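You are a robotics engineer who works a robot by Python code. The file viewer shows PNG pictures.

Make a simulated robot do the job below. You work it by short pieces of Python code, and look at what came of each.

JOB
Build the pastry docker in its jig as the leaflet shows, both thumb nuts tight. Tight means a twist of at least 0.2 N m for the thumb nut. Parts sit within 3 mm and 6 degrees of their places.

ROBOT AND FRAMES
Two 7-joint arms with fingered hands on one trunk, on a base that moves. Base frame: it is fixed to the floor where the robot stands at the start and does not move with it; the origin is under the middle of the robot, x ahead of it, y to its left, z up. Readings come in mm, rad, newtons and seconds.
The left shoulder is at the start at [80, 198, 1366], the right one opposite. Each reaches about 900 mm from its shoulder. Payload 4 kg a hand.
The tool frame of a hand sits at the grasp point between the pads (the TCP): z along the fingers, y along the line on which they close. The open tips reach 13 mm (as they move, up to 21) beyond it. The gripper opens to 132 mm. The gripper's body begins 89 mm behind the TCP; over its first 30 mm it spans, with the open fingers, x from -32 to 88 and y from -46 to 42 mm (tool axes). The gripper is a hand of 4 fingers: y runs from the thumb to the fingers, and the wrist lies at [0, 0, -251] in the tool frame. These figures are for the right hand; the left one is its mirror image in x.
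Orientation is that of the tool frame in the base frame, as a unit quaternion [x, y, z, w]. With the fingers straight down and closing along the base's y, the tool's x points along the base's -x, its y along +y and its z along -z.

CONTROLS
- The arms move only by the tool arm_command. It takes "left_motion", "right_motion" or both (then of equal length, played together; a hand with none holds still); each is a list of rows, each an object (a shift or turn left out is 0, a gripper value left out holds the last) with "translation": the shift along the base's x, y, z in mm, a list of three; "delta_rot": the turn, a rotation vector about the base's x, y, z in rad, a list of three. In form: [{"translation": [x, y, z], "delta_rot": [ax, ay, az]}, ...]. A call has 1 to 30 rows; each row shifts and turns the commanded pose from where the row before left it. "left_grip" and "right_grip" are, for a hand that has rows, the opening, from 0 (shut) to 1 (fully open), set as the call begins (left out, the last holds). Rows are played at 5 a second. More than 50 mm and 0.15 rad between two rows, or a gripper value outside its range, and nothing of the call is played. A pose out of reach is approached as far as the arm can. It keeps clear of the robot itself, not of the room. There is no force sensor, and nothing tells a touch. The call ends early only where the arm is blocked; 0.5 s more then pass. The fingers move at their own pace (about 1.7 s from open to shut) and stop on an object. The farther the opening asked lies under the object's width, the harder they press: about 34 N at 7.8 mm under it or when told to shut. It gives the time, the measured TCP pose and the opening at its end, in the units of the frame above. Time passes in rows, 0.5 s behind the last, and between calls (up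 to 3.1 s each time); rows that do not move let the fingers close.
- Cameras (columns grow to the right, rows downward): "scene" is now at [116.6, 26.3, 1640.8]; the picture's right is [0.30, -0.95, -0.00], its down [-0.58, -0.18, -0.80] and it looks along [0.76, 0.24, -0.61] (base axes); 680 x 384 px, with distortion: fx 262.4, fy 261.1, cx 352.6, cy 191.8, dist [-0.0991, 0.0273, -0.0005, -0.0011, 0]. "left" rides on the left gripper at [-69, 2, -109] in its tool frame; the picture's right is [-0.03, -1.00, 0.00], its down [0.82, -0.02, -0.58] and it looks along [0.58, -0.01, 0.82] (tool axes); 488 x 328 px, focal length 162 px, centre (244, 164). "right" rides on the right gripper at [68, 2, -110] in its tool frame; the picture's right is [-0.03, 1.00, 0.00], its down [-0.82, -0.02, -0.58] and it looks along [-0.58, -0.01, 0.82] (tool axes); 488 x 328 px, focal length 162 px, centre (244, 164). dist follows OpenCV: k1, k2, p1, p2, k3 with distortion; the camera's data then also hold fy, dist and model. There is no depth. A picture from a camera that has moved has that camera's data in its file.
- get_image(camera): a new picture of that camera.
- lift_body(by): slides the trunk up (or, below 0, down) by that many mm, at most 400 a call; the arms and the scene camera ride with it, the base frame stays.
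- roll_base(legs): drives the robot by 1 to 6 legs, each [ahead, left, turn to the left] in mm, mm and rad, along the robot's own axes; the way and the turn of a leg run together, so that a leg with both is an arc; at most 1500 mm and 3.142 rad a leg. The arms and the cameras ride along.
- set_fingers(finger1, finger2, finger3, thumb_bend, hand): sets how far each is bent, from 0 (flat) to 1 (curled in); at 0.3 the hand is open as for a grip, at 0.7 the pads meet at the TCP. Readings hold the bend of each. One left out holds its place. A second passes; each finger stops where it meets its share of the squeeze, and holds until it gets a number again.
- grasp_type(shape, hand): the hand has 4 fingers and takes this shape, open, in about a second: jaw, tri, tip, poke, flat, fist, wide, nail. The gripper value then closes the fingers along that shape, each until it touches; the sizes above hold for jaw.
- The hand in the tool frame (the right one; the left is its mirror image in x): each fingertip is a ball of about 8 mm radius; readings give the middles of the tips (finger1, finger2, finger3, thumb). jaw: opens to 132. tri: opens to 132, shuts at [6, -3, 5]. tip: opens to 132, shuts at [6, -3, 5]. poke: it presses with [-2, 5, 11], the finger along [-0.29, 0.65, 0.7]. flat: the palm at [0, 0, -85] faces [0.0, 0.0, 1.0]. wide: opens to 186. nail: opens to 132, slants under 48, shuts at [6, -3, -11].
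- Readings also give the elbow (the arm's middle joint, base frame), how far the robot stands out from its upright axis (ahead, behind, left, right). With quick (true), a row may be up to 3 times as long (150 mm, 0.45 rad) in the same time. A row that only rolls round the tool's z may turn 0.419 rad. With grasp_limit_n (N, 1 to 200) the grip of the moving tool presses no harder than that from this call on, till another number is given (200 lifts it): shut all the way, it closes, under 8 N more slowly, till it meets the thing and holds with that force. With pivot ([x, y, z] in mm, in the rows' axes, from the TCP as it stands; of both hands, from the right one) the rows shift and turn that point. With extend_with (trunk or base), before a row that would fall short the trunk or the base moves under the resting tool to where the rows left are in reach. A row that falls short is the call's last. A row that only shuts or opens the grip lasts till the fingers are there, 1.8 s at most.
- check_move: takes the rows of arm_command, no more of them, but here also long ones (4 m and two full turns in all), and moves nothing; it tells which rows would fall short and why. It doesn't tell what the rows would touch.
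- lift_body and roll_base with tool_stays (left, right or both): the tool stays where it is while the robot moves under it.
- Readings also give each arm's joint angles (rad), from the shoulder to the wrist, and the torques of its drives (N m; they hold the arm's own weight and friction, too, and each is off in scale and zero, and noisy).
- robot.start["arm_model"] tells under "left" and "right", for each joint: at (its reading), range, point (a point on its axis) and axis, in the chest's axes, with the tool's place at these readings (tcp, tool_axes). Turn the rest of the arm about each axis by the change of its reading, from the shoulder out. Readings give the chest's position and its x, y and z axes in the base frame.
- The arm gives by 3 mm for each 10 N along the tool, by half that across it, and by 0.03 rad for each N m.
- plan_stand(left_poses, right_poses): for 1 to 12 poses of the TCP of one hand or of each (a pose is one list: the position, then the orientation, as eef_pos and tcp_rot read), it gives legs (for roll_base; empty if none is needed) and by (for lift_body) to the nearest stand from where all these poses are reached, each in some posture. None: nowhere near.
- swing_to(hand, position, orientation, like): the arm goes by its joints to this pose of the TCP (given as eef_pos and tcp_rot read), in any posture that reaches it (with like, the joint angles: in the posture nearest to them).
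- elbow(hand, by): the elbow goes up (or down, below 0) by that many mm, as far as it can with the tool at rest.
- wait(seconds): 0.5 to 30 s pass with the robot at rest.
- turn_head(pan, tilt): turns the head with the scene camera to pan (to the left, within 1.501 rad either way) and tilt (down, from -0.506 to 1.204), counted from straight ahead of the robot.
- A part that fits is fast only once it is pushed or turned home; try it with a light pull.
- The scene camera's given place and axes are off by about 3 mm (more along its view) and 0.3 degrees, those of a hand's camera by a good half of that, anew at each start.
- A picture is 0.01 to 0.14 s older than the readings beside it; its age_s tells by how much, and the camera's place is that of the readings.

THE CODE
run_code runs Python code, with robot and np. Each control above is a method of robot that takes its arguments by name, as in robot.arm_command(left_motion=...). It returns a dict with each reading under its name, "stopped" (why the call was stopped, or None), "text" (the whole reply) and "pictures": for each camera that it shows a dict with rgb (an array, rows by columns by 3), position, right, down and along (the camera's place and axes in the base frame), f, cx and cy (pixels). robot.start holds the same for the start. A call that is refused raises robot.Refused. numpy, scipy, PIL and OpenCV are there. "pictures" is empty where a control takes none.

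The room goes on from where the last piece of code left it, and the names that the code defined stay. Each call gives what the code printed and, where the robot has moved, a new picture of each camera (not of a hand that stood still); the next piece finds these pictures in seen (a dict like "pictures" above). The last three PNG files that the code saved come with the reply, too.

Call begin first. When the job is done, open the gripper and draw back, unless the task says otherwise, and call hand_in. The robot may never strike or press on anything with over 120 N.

Request:
begin()

```text
The code runs in /workdir/runs/start0.
t: 0.0
left_eef_pos: [592.0, 247.1, 987.0]
left_tcp_rot: [-0.001, 1.0, 0.0, 0.0]
left_grip_width: 132.1
left_shape: jaw
left_bend: [0.3, 0.3, 0.3, 0.3]
left_fingertips: [[-18.2, 74.3, 5.4], [17.8, 74.1, 5.4], [18.0, -73.7, 5.3], [-17.6, -74.2, 5.2]]
left_joint angles: [0.099, 0.225, 1.03, 0.614, 0.897, -2.381, 2.368]
left_joint torques: [2.41, 20.8, 13.77, 7.37, 0.0, 0.03, 0.19]
left_elbow: [289.1, 219.7, 1185.7]
right_eef_pos: [424.2, -172.6, 986.2]
right_tcp_rot: [0.0, 1.0, 0.0, -0.001]
right_grip_width: 131.7
right_shape: jaw
right_bend: [0.3, 0.3, 0.3, 0.3]
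right_fingertips: [[17.9, 74.0, 5.6], [-18.2, 74.5, 5.0], [-18.2, -73.6, 5.1], [17.7, -74.2, 4.9]]
right_joint angles: [-0.073, -0.538, 1.316, 1.283, 1.847, 2.861, 0.347]
right_joint torques: [0.07, 7.96, 9.93, 6.41, -0.14, -0.04, -0.01]
right_elbow: [140.2, -194.0, 1128.6]
trunk travel left (down, up): [-775.0, 65.0]
robot x, y, heading: [-1.8, -1.3, -0.002]
stands out: [685.0, 275.0, 331.0, 275.0]
chest position: [3.0, -0.4, 1364.6]
chest axes: [[1.0, 0.0, -0.0023], [0.0, 1.0, -0.0002], [0.0023, 0.0002, 1.0]]
head pan, tilt: [0.304, 0.649]
at 0 s; pictures: scene, right, left
```

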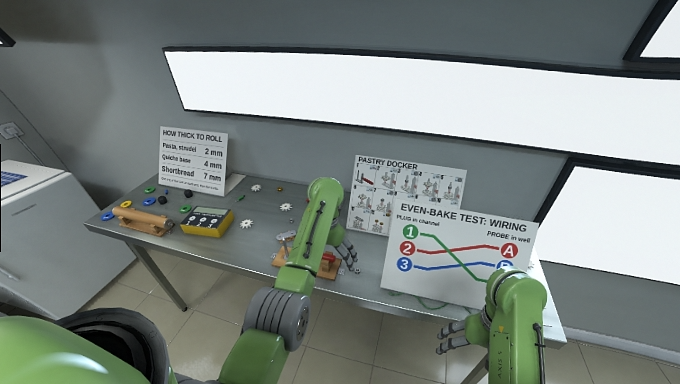

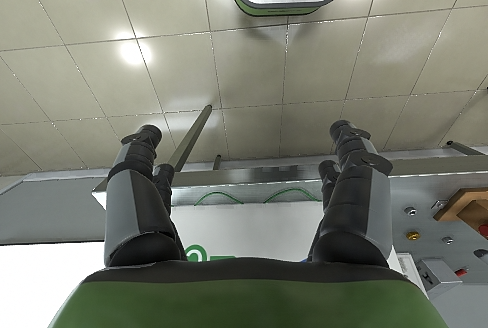

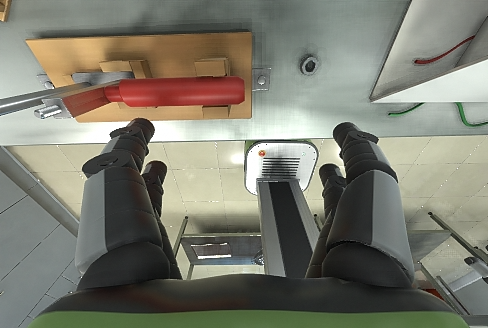

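```python
import numpy as np, cv2, json
from PIL import Image
s=robot.start
print(s.keys())
print(s['arm_model'])
for k,p in s['pictures'].items():
    print(k,{a:(b if a!='rgb' else b.shape) for a,b in p.items()})
def up(img,box=None,k=3,name='a.png'):
    if box: img=img[box[1]:box[3],box[0]:box[2]]
    Image.fromarray(cv2.resize(img,None,fx=k,fy=k,interpolation=cv2.INTER_CUBIC)).save(name)
up(s['pictures']['scene']['rgb'],(70,110,570,350),3,'a.png')
up(s['pictures']['scene']['rgb'],(340,145,480,245),8,'b.png')
```

```text
dict_keys(['stopped', 'text', 't', 'left_eef_pos', 'left_tcp_rot', 'left_grip_width', 'left_shape', 'left_bend', 'left_fingertips', 'left_joint angles', 'left_joint torques', 'left_elbow', 'right_eef_pos', 'right_tcp_rot', 'right_grip_width', 'right_shape', 'right_bend', 'right_fingertips', 'right_joint angles', 'right_joint torques', 'right_elbow', 'trunk travel left (down, up)', 'robot x, y, heading', 'stands out', 'chest position', 'chest axes', 'head pan, tilt', 'pictures', 'arm_model'])
{'left': {'at': [0.09879, 0.22515, 1.02974, 0.61488, 0.8964, -2.38098, 2.36841], 'range': [[-1.8675, 1.8675], [-1.15192, 2.16421], [-0.45379, 1.65806], [0.03491, 2.56563], [-2.86234, 2.86234], [-2.86234, 2.86234], [-3.00197, 3.00197]], 'point': [[76.7, 197.2, 100.4], [76.9, 197.3, 0.4], [114.6, 201.0, -163.3], [284.6, 217.8, -180.8], [388.0, 228.1, -186.3], [585.2, 247.6, -124.7], [585.5, 247.7, -194.7]], 'axis': [[-0.0023, -0.0002, 1.0], [0.0986, -0.9951, 0.0], [0.0986, -0.9951, 0.0], [0.0986, -0.9951, 0.0], [-0.9503, -0.0942, -0.2966], [-0.6217, -0.6049, 0.4976], [-0.0038, -0.0004, 1.0]], 'slides': [False, False, False, False, False, False, False], 'tcp': [586.2, 247.7, -376.1], 'tool_axes': [[-1.0, 0.0001, -0.0038], [0.0001, 1.0, 0.0004], [0.0038, 0.0004, -1.0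]]}, 'right': {'at': [-0.07261, -0.53669, 1.31545, 1.28317, 1.84603, 2.86077, 0.34802], 'range': [[-1.8675, 1.8675], [-1.15192, 2.16421], [-0.45379, 1.65806], [0.03491, 2.56563], [-2.86234, 2.86234], [-2.86234, 2.86234], [-3.00197, 3.00197]], 'point': [[76.7, -197.8, 100.3], [76.9, -197.8, 0.3], [-8.4, -204.0, -144.2], [135.0, -193.6, -238.2], [237.8, -186.1, -223.7], [420.1, -172.9, -125.4], [420.3, -172.8, -195.4]], 'axis': [[0.0023, 0.0002, -1.0], [0.0725, -0.9974, 0.0], [0.0725, -0.9974, 0.0], [0.0725, -0.9974, 0.0], [0.8785, 0.0638, 0.4735], [0.8159, 0.2953, -0.4971], [0.0037, 0.0002, -1.0]], 'slides': [False, False, False, False, False, False, False], 'tcp': [421.0, -172.8, -376.8], 'tool_axes': [[-1.0, 0.0, -0.0037], [0.0, 1.0, 0.0002], [0.0037, 0.0002, -1.0]]}}
scene {'position': array([ 116.6,   26.3, 1640.8]), 'right': array([ 2.998e-01, -9.540e-01, -5.000e-04]), 'down': array([-0.5779, -0.1812, -0.7957]), 'along': array([ 0.759 ,  0.2388, -0.6057]), 'f': 262.4, 'cx': 352.6, 'cy': 191.8, 'fy': 261.1, 'dist': array([-0.0991,  0.0273, -0.0005, -0.0011,  0.    ]), 'model': 'radial', 'age_s': 0.054, 'rgb': (384, 680, 3)}
right {'position': array([ 357. , -171.3, 1095.3]), 'right': array([2.570e-02, 9.997e-01, 6.000e-04]), 'down': array([ 0.8173, -0.0213,  0.5757]), 'along': array([ 0.5755, -0.0143, -0.8176]), 'f': 161.9, 'cx': 244.0, 'cy': 164.0, 'age_s': 0.026, 'rgb': (328, 488, 3)}
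left {'position': array([ 659.1,  249.4, 1096.9]), 'right': array([ 0.0271, -0.9997, -0.0012]), 'down': array([-0.8162, -0.0229,  0.5773]), 'along': array([-0.5771, -0.0146, -0.8166]), 'f': 161.9, 'cx': 244.0, 'cy': 164.0, 'age_s': 0.05, 'rgb': (328, 488, 3)}
at 0 s; pictures: a.png, b.png
```

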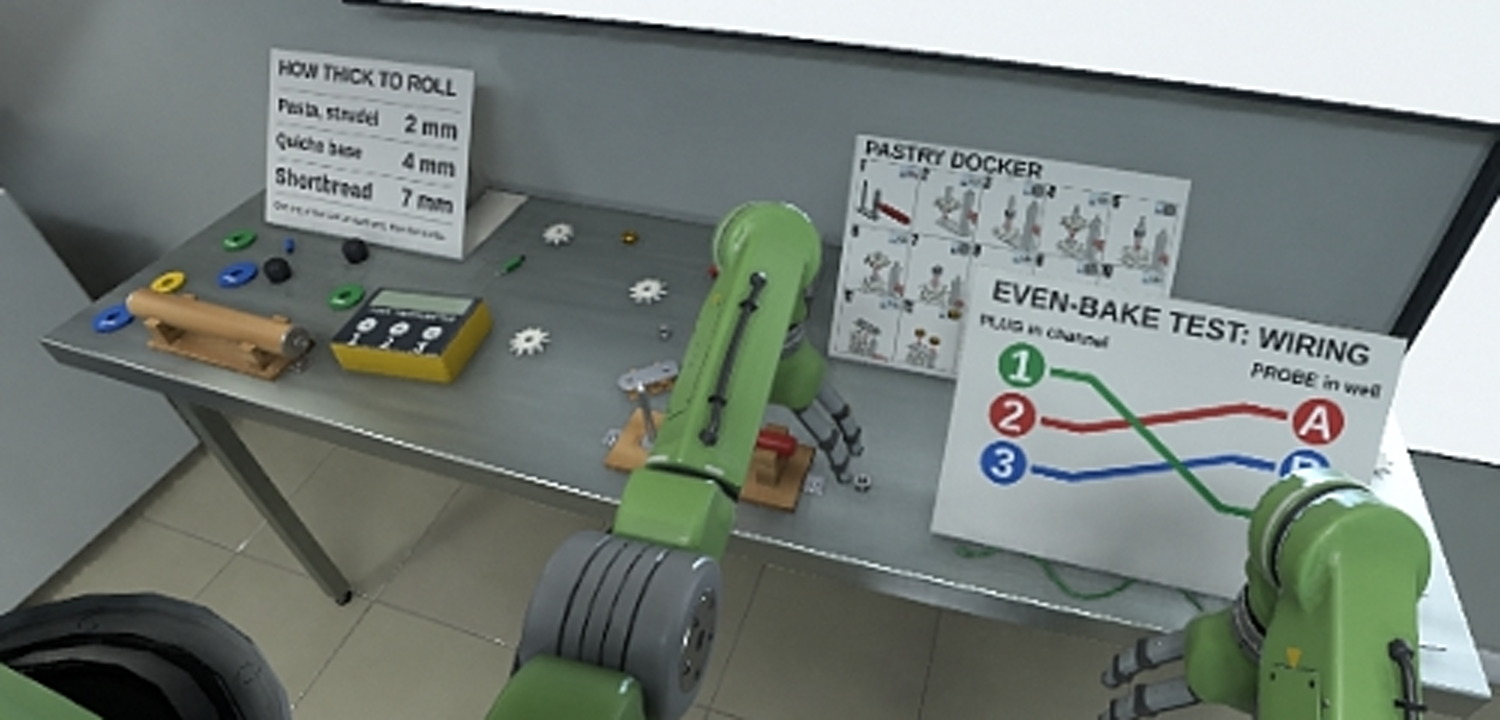

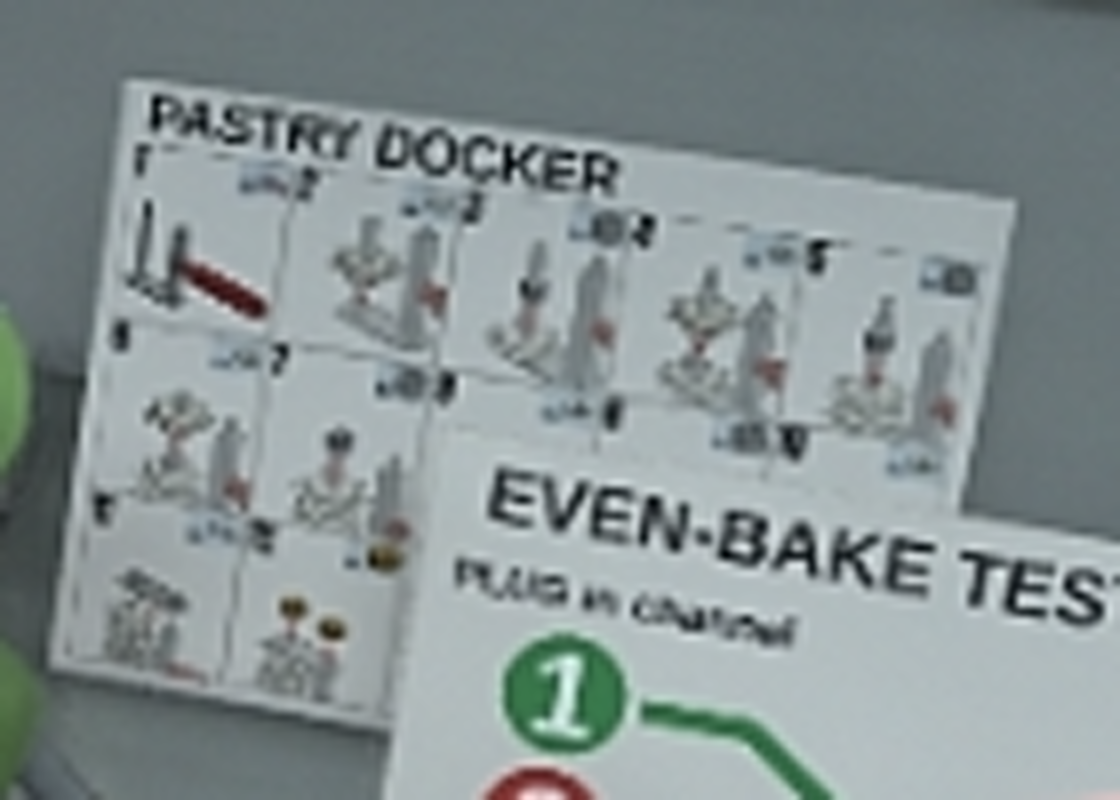

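```python
from scipy.spatial.transform import Rotation as Rot
np.set_printoptions(precision=1,suppress=True,linewidth=150)
def ray(p,u,v):
    fy=p.get('fy',p['f'])
    if 'dist' in p:
        K=np.array([[p['f'],0,p['cx']],[0,fy,p['cy']],[0,0,1]])
        x,y=cv2.undistortPointsIter(np.array([[[u,v]]],float),K,np.array(p['dist']),None,None,(3,100,1e-9))[0,0]
    else:
        x,y=(u-p['cx'])/p['f'],(v-p['cy'])/fy
    d=x*np.array(p['right'])+y*np.array(p['down'])+np.array(p['along'])
    return np.array(p['position'],float),d/np.linalg.norm(d)
def proj(p,P):
    P=np.atleast_2d(np.array(P,float))-p['position']
    c=np.stack([P@p['right'],P@p['down'],P@p['along']],1)
    fy=p.get('fy',p['f'])
    if 'dist' in p:
        K=np.array([[p['f'],0,p['cx']],[0,fy,p['cy']],[0,0,1]])
        return cv2.projectPoints(c,np.zeros(3),np.zeros(3),K,np.array(p['dist']))[0][:,0]
    return np.stack([p['cx']+p['f']*c[:,0]/c[:,2],p['cy']+fy*c[:,1]/c[:,2]],1)
def onz(p,u,v,z):
    o,d=ray(p,u,v); return o+d*(z-o[2])/d[2]
def tri(obs):
    A=np.zeros((3,3));b=np.zeros(3);rs=[]
    for p,u,v in obs:
        o,d=ray(p,u,v);M=np.eye(3)-np.outer(d,d);A+=M;b+=M@o;rs.append((o,d))
    P=np.linalg.solve(A,b)
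    return P,[round(float(np.linalg.norm(np.cross(P-o,d))),1) for o,d in rs]
P0=s['pictures']
print(tri([(P0['scene'],357.3,271),(P0['left'],310,65)]))
print(tri([(P0['scene'],341.7,272),(P0['left'],261,79)]))
print(tri([(P0['scene'],357.3,271),(P0['left'],310,65),(P0['right'],411,211)]))
```

```text
(array([645.7, 174.3, 877.5]), [1.6, 1.6])
(array([629.6, 227.6, 869.8]), [0.0, 0.0])
(array([645.5, 174.1, 874.4]), [2.0, 2.3, 2.1])
at 0 s; pictures: none, as the robot has not moved
```

```python
sc=P0['scene']
def A(u,v): return 70+u/3,110+v/3
for n,(u,v) in dict(star1=(557,234),star2=(648,290),star3=(529,341),brass=(629,238),sp=(664,332),plate=(647,375),leafBL=(830,355),signBL=(932,531),tblL=(42,340),tblR=(1490,695),tblback=(500,190),jigFL=(604,463),jigFR=(797,508),meter=(490,330),pen=(515,262)).items():
    print(n,onz(sc,*A(u,v),868))
```

```text
star1 [969.5 804.8 868. ]
star2 [887.2 586.4 868. ]
star3 [735.2 694.5 868. ]
brass [996.1 682.1 868. ]
sp [811.6 519.2 868. ]
plate [729.3 501.4 868. ]
leafBL [839.7 279.5 868. ]
signBL [612.5  84.7 868. ]
tblL [ 497.7 1412.6  868. ]
tblR [ 581.5 -480.1  868. ]
tblback [1055.   986.2  868. ]
jigFL [583.2 480.3 868. ]
jigFR [596.2 237.7 868. ]
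meter [736.6 763.3 868. ]
pen [883.2 826.5 868. ]
at 0 s; pictures: none, as the robot has not moved
```

```python
last=dict(robot.start)
def upd(r):
    global last
    last.update({k:v for k,v in r.items() if k!='pictures'})
    if r.get('stopped'): print('STOPPED:',r['stopped'])
    return r
def pose(h):
    return np.array(last[h+'_eef_pos'],float),Rot.from_quat(last[h+'_tcp_rot'])
def rows_to(p0,R0,p1,R1,step=40,astep=0.13,nmin=1):
    d=np.array(p1,float)-p0; rv=(R1*R0.inv()).as_rotvec()
    n=int(max(nmin,np.ceil(np.linalg.norm(d)/step),np.ceil(np.linalg.norm(rv)/astep)))
    return [{'translation':(d/n).tolist(),'delta_rot':(rv/n).tolist()} for _ in range(n)]
def go(h,p=None,R=None,step=40,astep=0.13,grip=None,check=True,**kw):
    p0,R0=pose(h)
    if p is None:p=p0
    if R is None:R=R0
    rows=rows_to(p0,R0,p,R,step,astep)
    r=None
    for i in range(0,len(rows),30):
        a={h+'_motion':rows[i:i+30]}
        if grip is not None:a[h+'_grip']=grip
        r=upd(robot.arm_command(**a,**kw))
        if r['stopped']:break
    p2,R2=pose(h)
    print(h,'at',p2,'err',p2-np.array(p),'rot err',np.round((R2*R.inv()).as_rotvec(),3).tolist(),'w',last[h+'_grip_width'])
    return r
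def Rdown(yaw=0):
    return Rot.from_euler('z',yaw,degrees=True)*Rot.from_quat([0,1,0,0])
r=go('left',[592,247,1120])
r=go('left',[400,400,1120])
r=go('right',[330,-280,1100])
print(r['text'])
```

```text
left at [ 590.4  247.5 1119.4] err [-1.6  0.5 -0.6] rot err [-0.0, 0.002, 0.0] w 132.1
left at [ 523.6  303.4 1118.9] err [123.6 -96.6  -1.1] rot err [0.0, 0.0, 0.0] w 132.1
right at [ 385.3 -216.5 1033.1] err [ 55.3  63.5 -66.9] rot err [0.0, -0.002, 0.0] w 131.7
t: 5.7
left_eef_pos: [523.7, 303.3, 1119.0]
left_tcp_rot: [-0.001, 1.0, 0.0, -0.001]
left_grip_width: 132.1
left_shape: jaw
left_bend: [0.3, 0.3, 0.3, 0.3]
left_fingertips: [[-18.2, 74.3, 5.4], [17.8, 74.1, 5.4], [18.0, -73.7, 5.3], [-17.6, -74.2, 5.2]]
left_joint angles: [0.234, 0.009, 1.651, 0.393, 1.264, -2.827, 2.601]
left_joint torques: [2.36, 16.5, 13.48, 6.77, 0.04, -0.03, 0.14]
left_elbow: [239.5, 235.8, 1260.5]
right_eef_pos: [385.3, -216.5, 1033.1]
right_tcp_rot: [0.0, 1.0, 0.0, 0.0]
right_grip_width: 131.7
right_shape: jaw
right_bend: [0.3, 0.3, 0.3, 0.3]
right_fingertips: [[17.9, 74.0, 5.6], [-18.2, 74.5, 5.0], [-18.2, -73.6, 5.1], [17.7, -74.2, 4.9]]
right_joint angles: [0.066, -0.843, 1.616, 1.292, 1.852, 2.855, 0.215]
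right_joint torques: [0.26, 5.21, 10.12, 5.56, -0.16, -0.07, 0.01]
right_elbow: [97.2, -199.4, 1174.0]
right hand out of reach, approached as far as the arm can: row 3 (row 3: joint 3, 6 at its end (1 is at the shoulder); short by 36.0 mm and 0.0 rad)
right joints allow a turn about the tool's z of: [2.793, -3.142]
trunk travel left (down, up): [-782.0, 58.0]
robot x, y, heading: [-1.8, -1.3, -0.002]
stands out: [618.0, 275.0, 386.0, 300.0]
chest position: [2.1, 1.2, 1378.3]
chest axes: [[1.0, 0.0, -0.0021], [0.0, 1.0, -0.0003], [0.0021, 0.0003, 1.0]]
head pan, tilt: [0.304, 0.649]
at 6 s; pictures: scene, right, left
```

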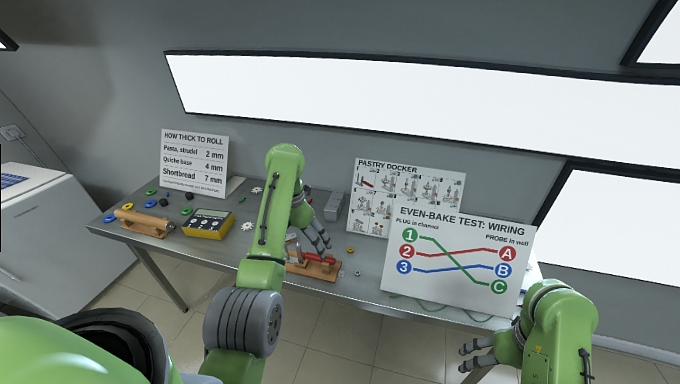

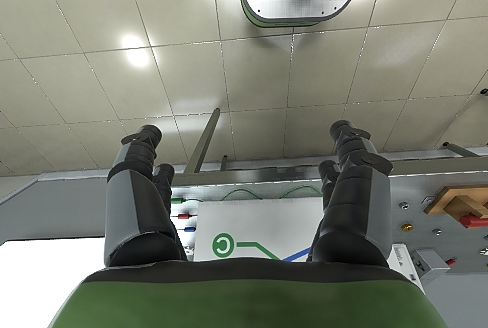

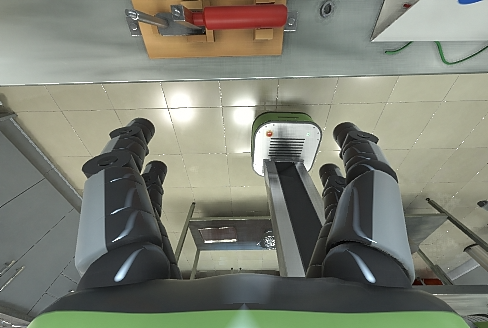

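```python
AM=robot.start['arm_model']
def fk_chest(h,q):
    m=AM[h];R=np.eye(3);t=np.zeros(3);pts=[]
    for i in range(7):
        a=np.array(m['axis'][i]);a=a/np.linalg.norm(a);p=np.array(m['point'][i])
        pts.append(R@p+t)
        Ri=Rot.from_rotvec(a*(q[i]-m['at'][i])).as_matrix()
        t=R@(p-Ri@p)+t;R=R@Ri
    return R@np.array(m['tcp'])+t,R@np.array(m['tool_axes']).T,np.array(pts)
def chest():
    return np.array(last['chest position']),np.array(last['chest axes']).T
def fk(h,q,ch=None):
    c,C=ch or chest();p,R,pts=fk_chest(h,q)
    return C@p+c,C@R,pts@C.T+c
for h in('left','right'):
    p,R,pts=fk(h,last[h+'_joint angles']);print(p,pose(h)[0],(Rot.from_matrix(R)*pose(h)[1].inv()).as_rotvec()*1000)
r=upd(robot.roll_base(legs=[[40,430,0]]))
r=upd(robot.turn_head(pan=0.0,tilt=0.8))
print(r['text'])
```

```text
[ 519.6  303.3 1119.6] [ 523.7  303.3 1119. ] [-0.2 -3.2 -1.7]
[ 383.3 -216.7 1033.3] [ 385.3 -216.5 1033.1] [-0.1 -6.   0.1]
t: 9.9
left_eef_pos: [565.3, 725.6, 1119.3]
left_tcp_rot: [0.002, 1.0, 0.0, 0.0]
left_grip_width: 132.1
left_shape: jaw
left_bend: [0.3, 0.3, 0.3, 0.3]
left_fingertips: [[-18.2, 74.3, 5.4], [17.8, 74.1, 5.4], [18.0, -73.7, 5.3], [-17.6, -74.2, 5.2]]
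left_joint angles: [0.234, 0.007, 1.653, 0.393, 1.264, -2.827, 2.601]
left_joint torques: [2.45, 17.06, 13.4, 6.95, 0.01, 0.04, 0.18]
left_elbow: [285.0, 659.7, 1262.9]
right_eef_pos: [426.6, 205.1, 1033.3]
right_tcp_rot: [0.003, 1.0, 0.001, 0.003]
right_grip_width: 131.7
right_shape: jaw
right_bend: [0.3, 0.3, 0.3, 0.3]
right_fingertips: [[17.9, 74.0, 5.6], [-18.2, 74.5, 5.0], [-18.2, -73.6, 5.1], [17.7, -74.2, 4.9]]
right_joint angles: [0.068, -0.843, 1.611, 1.299, 1.855, 2.854, 0.216]
right_joint torques: [0.06, 5.28, 9.93, 6.47, -0.13, -0.04, -0.02]
right_elbow: [136.1, 225.7, 1173.1]
trunk travel left (down, up): [-789.0, 51.0]
robot x, y, heading: [44.7, 427.9, -0.002]
stands out: [617.0, 275.0, 386.0, 300.0]
chest position: [44.1, 425.7, 1380.0]
chest axes: [[1.0, -0.0055, -0.0018], [0.0055, 1.0, -0.0004], [0.0018, 0.0004, 1.0]]
head pan, tilt: [0.0, 0.798]
at 10 s; pictures: scene, right, left
```

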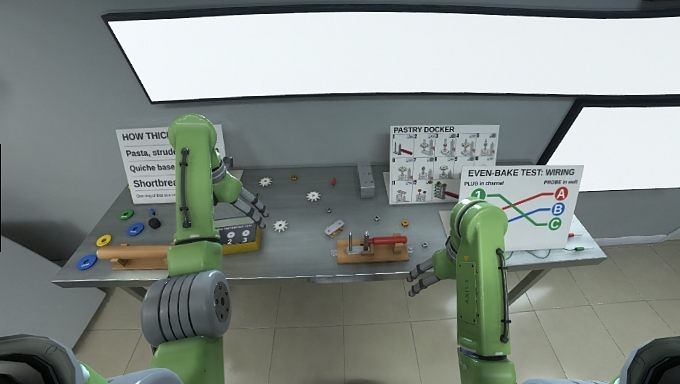

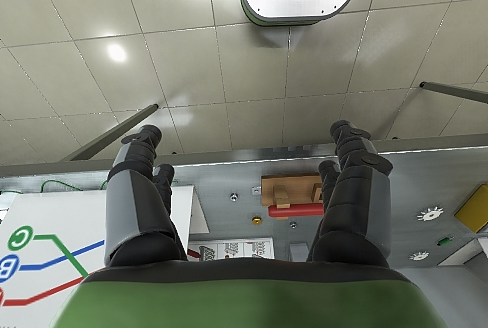

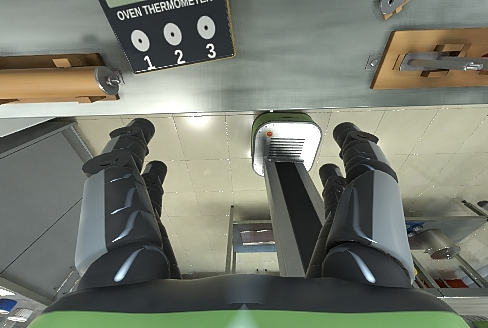

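```python
S1=seen['scene']
up(S1['rgb'],(240,115,520,285),5,'a.png')
print({a:(b if a!='rgb' else b.shape) for a,b in S1.items()})
```

```text
{'position': array([ 155.2,  424.9, 1642.3]), 'right': array([-0., -1.,  0.]), 'down': array([-0.7,  0. , -0.7]), 'along': array([ 0.7, -0. , -0.7]), 'f': 262.4, 'cx': 352.6, 'cy': 191.8, 'fy': 261.1, 'dist': array([-0.1,  0. , -0. , -0. ,  0. ]), 'model': 'radial', 'age_s': 0.038, 'rgb': (384, 680, 3)}
at 10 s; pictures: a.png
```

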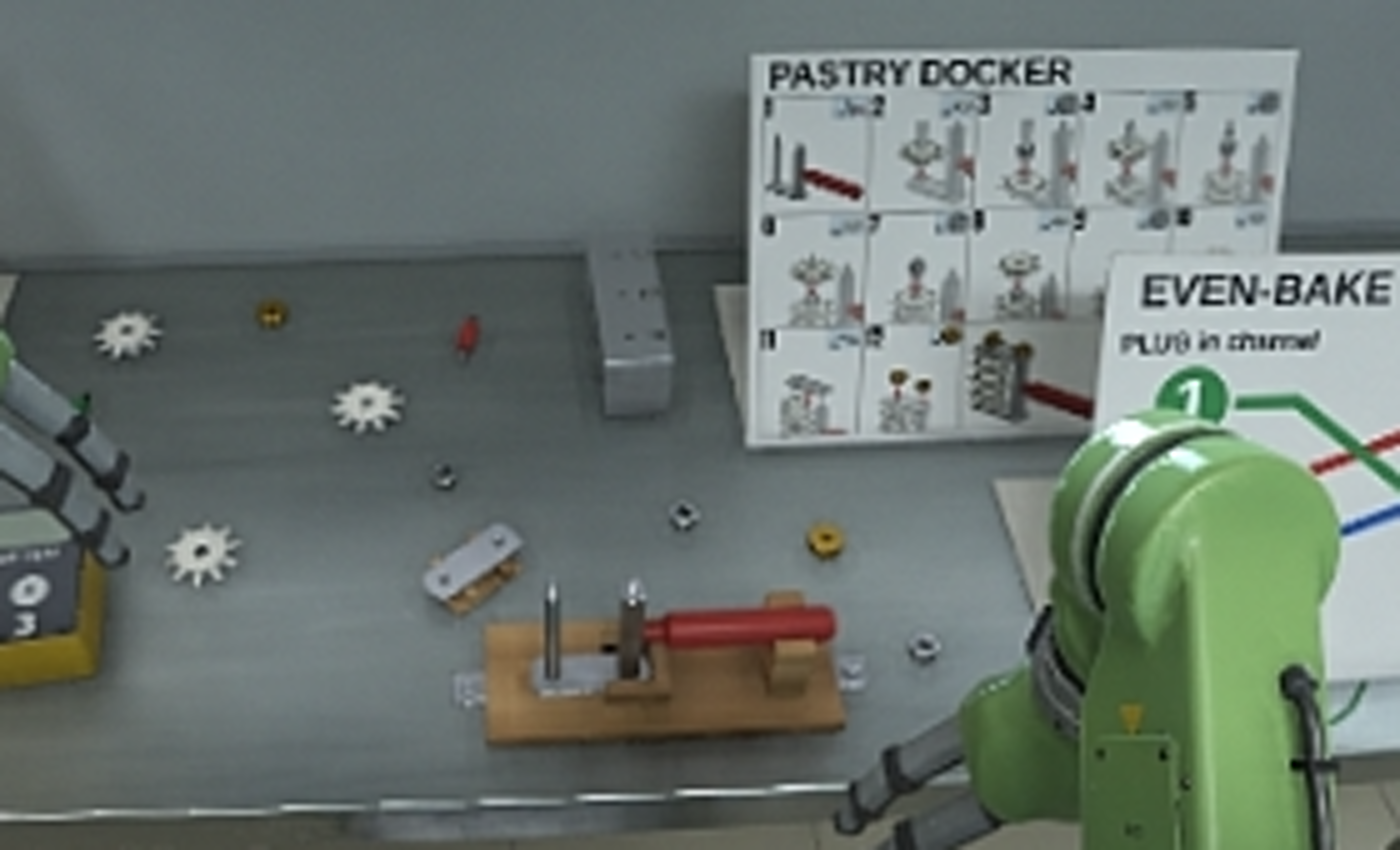

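```python
def B(u,v): return 240+u/5,115+v/5
S0=P0['scene']
for n,a,b in [('leafTL',(857,134),(751,53)),('leafTR',(1190,180),(1299,49)),('leafBL',(830,355),(747,445)),('signTL',(972,267),(1113,255)),('star1',(557,234),(127,332)),('star2',(648,290),(367,405)),('star3',(529,341),(203,551)),('brass',(629,238),(272,313)),('sp',(664,332),(443,476)),('sp2',(862,483),(924,648))]:
    print(n,tri([(S0,*A(*a)),(S1,*B(*b))]))
print('signTR',tri([(S0,*A(1408,338)),(S1,585,165)]))
print('signBR', onz(S1,566,247,868))
for n,b in dict(sp3=(683,515),brass2=(825,540),block=(637,412),red=(468,335),plate=(472,562)).items(): print(n,onz(S1,*B(*b),870))
print(onz(S1,*B(400,258),868),onz(S1,*B(400,805),868))
```

```text
leafTL (array([ 979.9,  285.3, 1137.4]), [0.3, 0.3])
leafTR (array([ 993.3, -131.3, 1139.4]), [0.1, 0.1])
leafBL (array([833.9, 277.4, 874.3]), [0.1, 0.1])
signTL (array([ 746.4,   92.1, 1142.2]), [1.2, 1.2])
star1 (array([954.4, 790.2, 883.2]), [1.2, 1.2])
star2 (array([875.2, 578.2, 879. ]), [0.8, 0.8])
star3 (array([724.6, 682.4, 882.3]), [0.7, 0.7])
brass (array([980.1, 670.1, 882.1]), [0.1, 0.1])
sp (array([802.2, 513. , 877.1]), [0.9, 0.9])
sp2 (array([642.6, 174.9, 879.4]), [0.5, 0.5])
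signTR (array([ 761.4, -326.9, 1140.6]), [1.1, 1.1])
signBR [ 624.8 -348.   868. ]
sp3 [767.8 331.8 870. ]
brass2 [743.2 228.1 870. ]
block [873.9 361.7 870. ]
red [964.6 501.8 870. ]
plate [724.8 488.  870. ]
[1069.   568.7  868. ] [535.1 525.8 868. ]
at 10 s; pictures: none, as the robot has not moved
```

```python
from scipy.optimize import least_squares
def fk_fast(h,q):
    m=AMN[h];R=np.eye(3);t=np.zeros(3);pts=np.zeros((7,3));ax=np.zeros((7,3))
    for i in range(7):
        a=m['axis'][i];p=m['point'][i]
        pts[i]=R@p+t;ax[i]=R@a
        th=q[i]-m['at'][i];K=m['K'][i]
        Ri=np.eye(3)+np.sin(th)*K+(1-np.cos(th))*m['K2'][i]
        t=R@(p-Ri@p)+t;R=R@Ri
    return R@m['tcp']+t,R@m['T'],pts,ax
AMN={}
for h in AM:
    m=AM[h];ax=np.array(m['axis']);ax/=np.linalg.norm(ax,axis=1)[:,None]
    K=np.array([[[0,-a[2],a[1]],[a[2],0,-a[0]],[-a[1],a[0],0]] for a in ax])
    AMN[h]=dict(axis=ax,point=np.array(m['point']),at=np.array(m['at']),K=K,K2=K@K,tcp=np.array(m['tcp']),T=Rot.from_matrix(np.array(m['tool_axes']).T).as_matrix(),lo=np.array(m['range'])[:,0],hi=np.array(m['range'])[:,1])
def ik(h,p,R,q0=None,ch=None,margin=0.03,it=80):
    c,C=ch or chest();m=AMN[h]
    pc=C.T@(np.array(p,float)-c);Rc=C.T@R.as_matrix()
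    q=np.array(q0 if q0 is not None else last[h+'_joint angles'],float)
    lo,hi=m['lo']+margin,m['hi']-margin
    q=np.clip(q,lo,hi)
    for k in range(it):
        pp,RR,pts,ax=fk_fast(h,q)
        e=np.r_[(pc-pp)/300,Rot.from_matrix(Rc@RR.T).as_rotvec()]
        if np.linalg.norm(e)<1e-4:break
        J=np.vstack([np.cross(ax,pp-pts).T/300,ax.T])
        free=np.ones(7,bool)
        for _ in range(3):
            Jf=J*free
            dq=Jf.T@np.linalg.solve(Jf@Jf.T+1e-3*np.eye(6),e)
            bad=((q<=lo+1e-6)&(dq<0))|((q>=hi-1e-6)&(dq>0))
            if not bad.any():break
            free&=~bad
        dq*=min(1,0.3/max(1e-9,np.abs(dq).max()))
        q=np.clip(q+dq,lo,hi)
    return q,np.linalg.norm(e[:3])*300,np.linalg.norm(e[3:])
def ik_all(h,p,R,ch=None,n=30):
    m=AMN[h];out=[];rng=np.random.default_rng(0)
    for i in range(n):
        q,ep,er=ik(h,p,R,rng.uniform(m['lo'],m['hi']),ch)
        if ep<1 and er<0.01 and not any(np.abs(q[4:]-o[4:]).max()<0.8 for o in out): out.append(q)
    return out
def Rt(yaw,pitch=0,roll=0):
    # fingers down, pitched forward by pitch, whole turned by yaw; roll round own z
    return Rot.from_euler('z',yaw,degrees=True)*Rot.from_euler('y',-pitch,degrees=True)*Rot.from_quat([0,1,0,0])*Rot.from_euler('z',roll,degrees=True)
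CAM={'right':np.array([68,2,-110.]),'left':np.array([-69,2,-109.])}
def pathcheck(h,wps,q=None,ch=None):
    p0,R0=pose(h);q=np.array(last[h+'_joint angles']) if q is None else q
    for p1,R1 in wps:
        p1=np.array(p1,float);worst=0
        rv=(R1*R0.inv()).as_rotvec();n=int(max(2,np.linalg.norm(p1-p0)/20,np.linalg.norm(rv)/0.08))
        for k in range(1,n+1):
            q,ep,er=ik(h,p0+(p1-p0)*k/n,Rot.from_rotvec(rv*k/n)*R0,q,ch,margin=0.0);worst=max(worst,ep,er*300)
        print(p1,'worst',round(worst,1),np.round(q,2).tolist())
        p0,R0=p1,R1
    return q
pathcheck('right',[([520,220,1120],Rt(0,20)),([650,230,1200],Rt(-10,45)),([760,200,1200],Rt(-20,45))])
up(S0['rgb'],(480,220,600,360),6,'a.png')
```

```text
[ 520.  220. 1120.] worst 0.0 [0.02, -0.49, 1.42, 1.45, 1.96, 2.75, 0.36]
[ 650.  230. 1200.] worst 0.0 [-0.1, 0.02, 0.92, 1.63, 2.14, 2.25, 0.91]
[ 760.  200. 1200.] worst 0.0 [-0.08, 0.43, 0.67, 1.28, 2.19, 2.0, 1.2]
at 10 s; pictures: a.png
```

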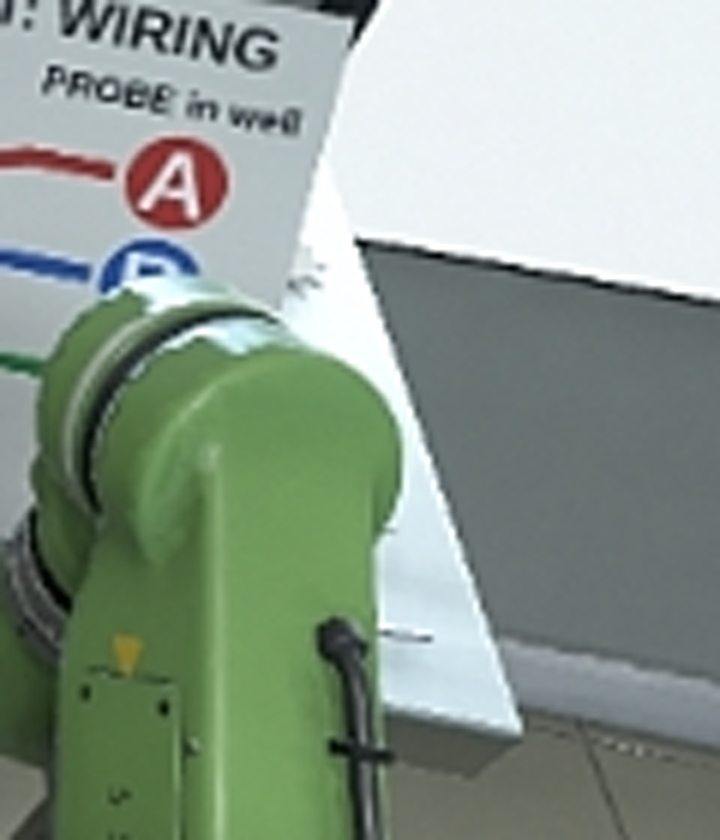

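```python
r=go('right',[520,220,1120],Rt(0,20))
r=go('right',[650,230,1210],Rt(-10,45))
r=go('right',[790,200,1200],Rt(-20,45))
p=r['pictures']['right']
up(p['rgb'][::-1,::-1].copy(),None,3,'a.png')
```

```text
right at [ 521.5  221.  1120.9] err [1.5 1.  0.9] rot err [0.0, 0.003, -0.002] w 131.7
right at [ 651.   229.2 1210.2] err [ 1.  -0.8  0.2] rot err [0.001, 0.003, 0.006] w 131.7
right at [ 788.9  199.9 1198.7] err [-1.1 -0.1 -1.3] rot err [-0.005, -0.002, -0.003] w 131.7
Traceback (most recent call last):
  File "code9", line 5, in <module>
    p=r['pictures']['right']
      ~~~~~~~~~~~~~^^^^^^^^^
KeyError: 'right'
at 15 s; pictures: scene, right
```

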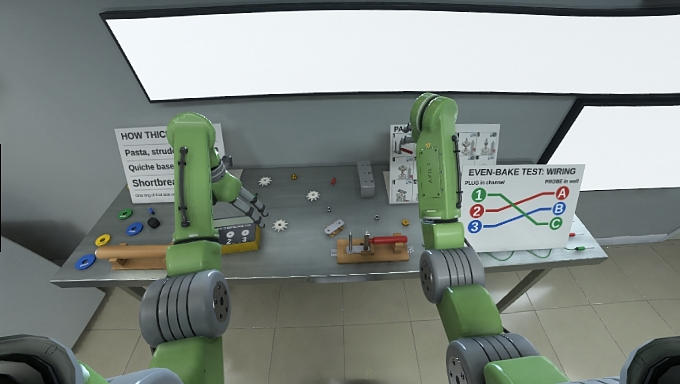

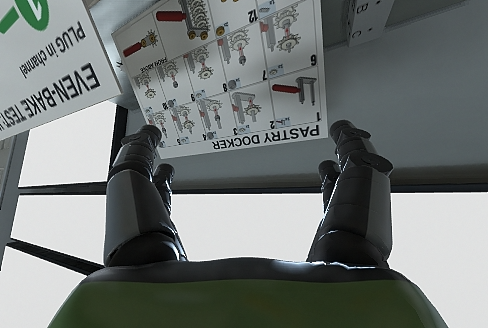

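```python
def pic(c):
    r=robot.get_image(camera=c);upd(r);return r['pictures'][c]
def warp(p,O,U,V,w,h,k):
    # O corner, U,V unit vectors, size in mm, k px per mm
    uu,vv=np.meshgrid(np.arange(int(w*k))/k,np.arange(int(h*k))/k)
    P=np.array(O)+uu[...,None]*np.array(U)+vv[...,None]*np.array(V)
    m=proj(p,P.reshape(-1,3)).reshape(uu.shape+(2,)).astype(np.float32)
    return cv2.remap(p['rgb'],m[...,0],m[...,1],cv2.INTER_CUBIC)
r=go('right',[850,200,1110],Rt(-25,22))
L1=pic('right')
TL=np.array([979.9,285.3,1137.4]);TR=np.array([993.3,-131.3,1139.4]);BL=np.array([833.9,277.4,874.3])
U=(TR-TL)/np.linalg.norm(TR-TL);V=(BL-TL)/np.linalg.norm(BL-TL)
Image.fromarray(warp(L1,TL-10*U-10*V,U,V,440,320,3.5)).save('a.png')
```

```text
right at [ 849.6  199.8 1110.9] err [-0.4 -0.2  0.9] rot err [-0.004, -0.005, -0.004] w 131.7
at 17 s; pictures: scene, right, a.png
```

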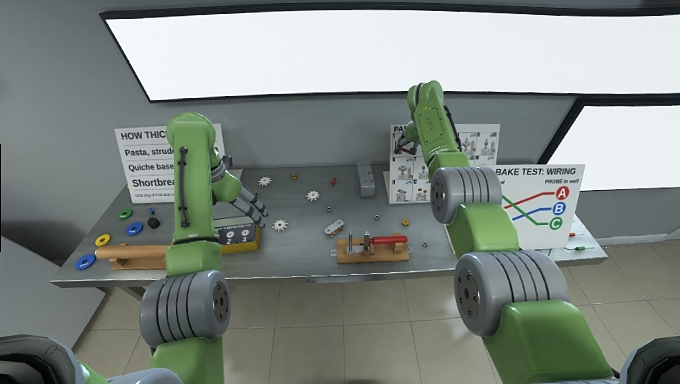

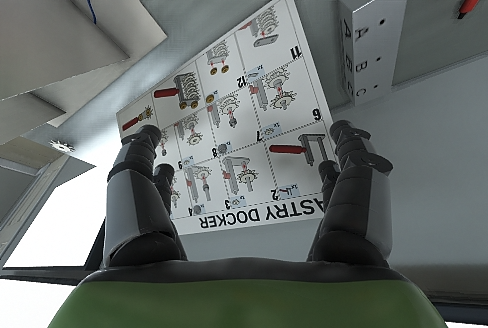

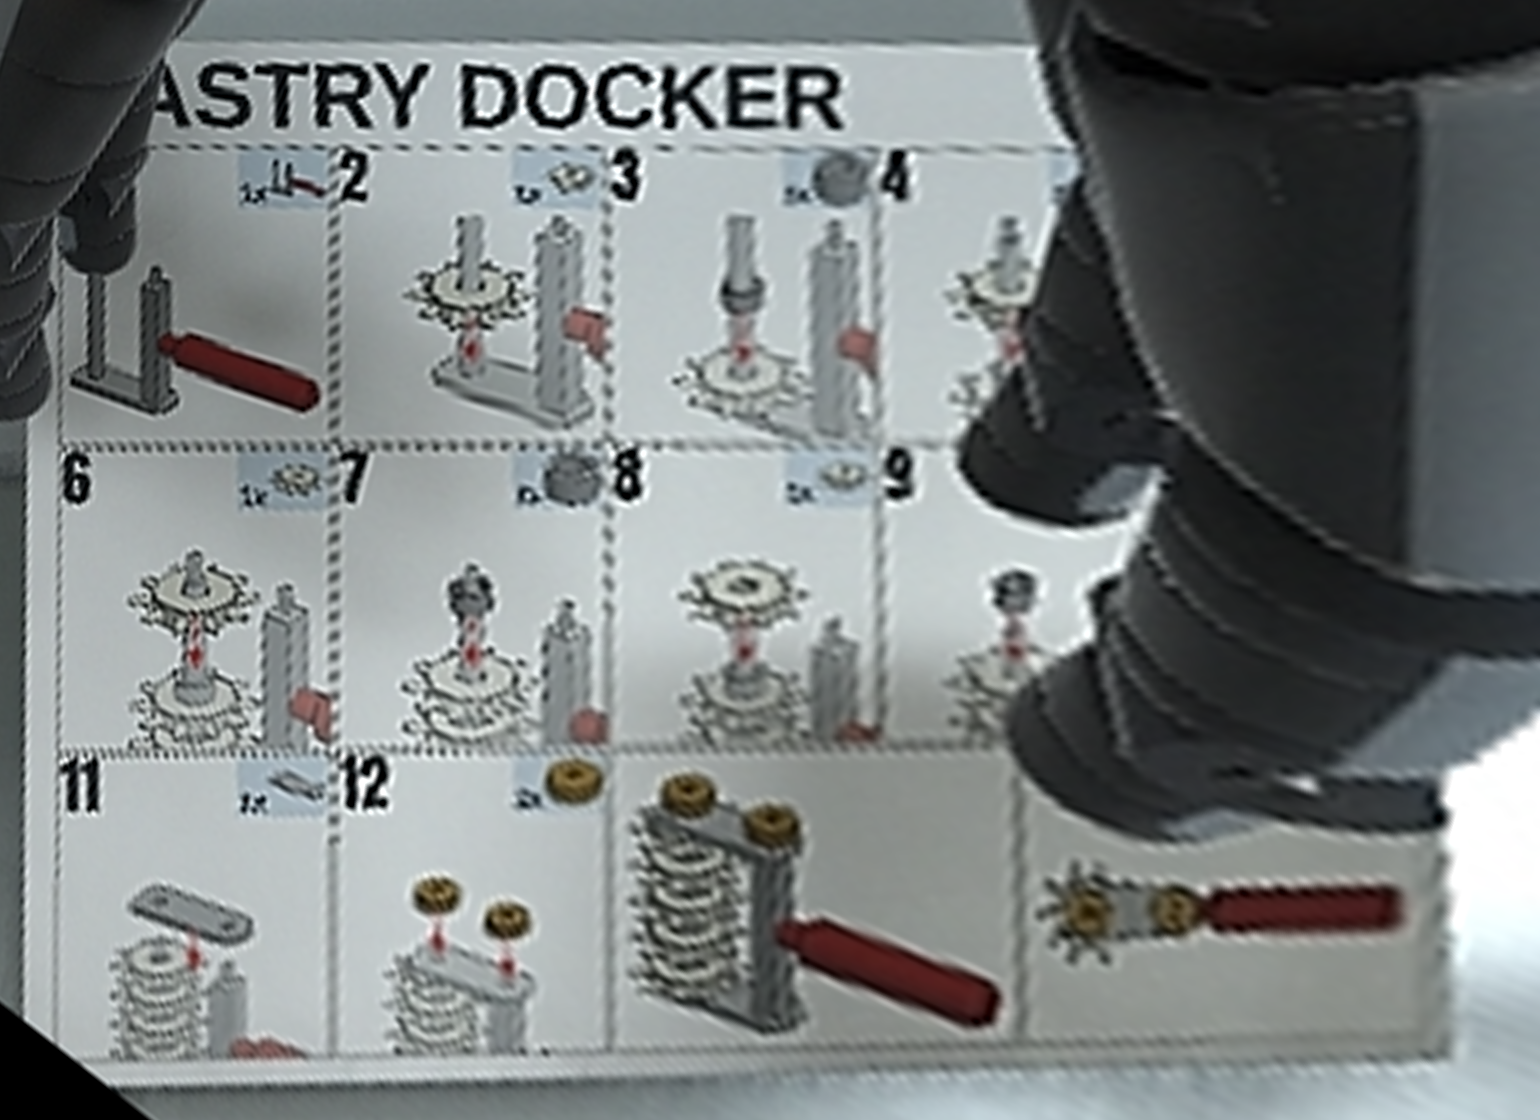

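```python
r=go('right',[850,200,1190],Rt(-25,15))
pathcheck('right',[([880,90,1200],Rt(-45,10))])
r=go('right',[880,90,1200],Rt(-45,10))
L2=pic('right')
Image.fromarray(warp(L2,TL-10*U-10*V,U,V,440,320,3.5)).save('a.png')
up(L2['rgb'][::-1,::-1].copy(),None,3,'b.png')
```

```text
right at [ 849.3  202.  1133.9] err [ -0.7   2.  -56.1] rot err [-0.035, -0.081, -0.006] w 131.7
[ 880.   90. 1200.] worst 77.9 [0.14, 1.56, -0.13, 0.45, 2.45, 2.02, 1.61]
right at [ 847.9  199.1 1134.8] err [-32.1 109.1 -65.2] rot err [-0.099, -0.145, 0.343] w 131.7
at 18 s; pictures: scene, right, a.png, b.png
```

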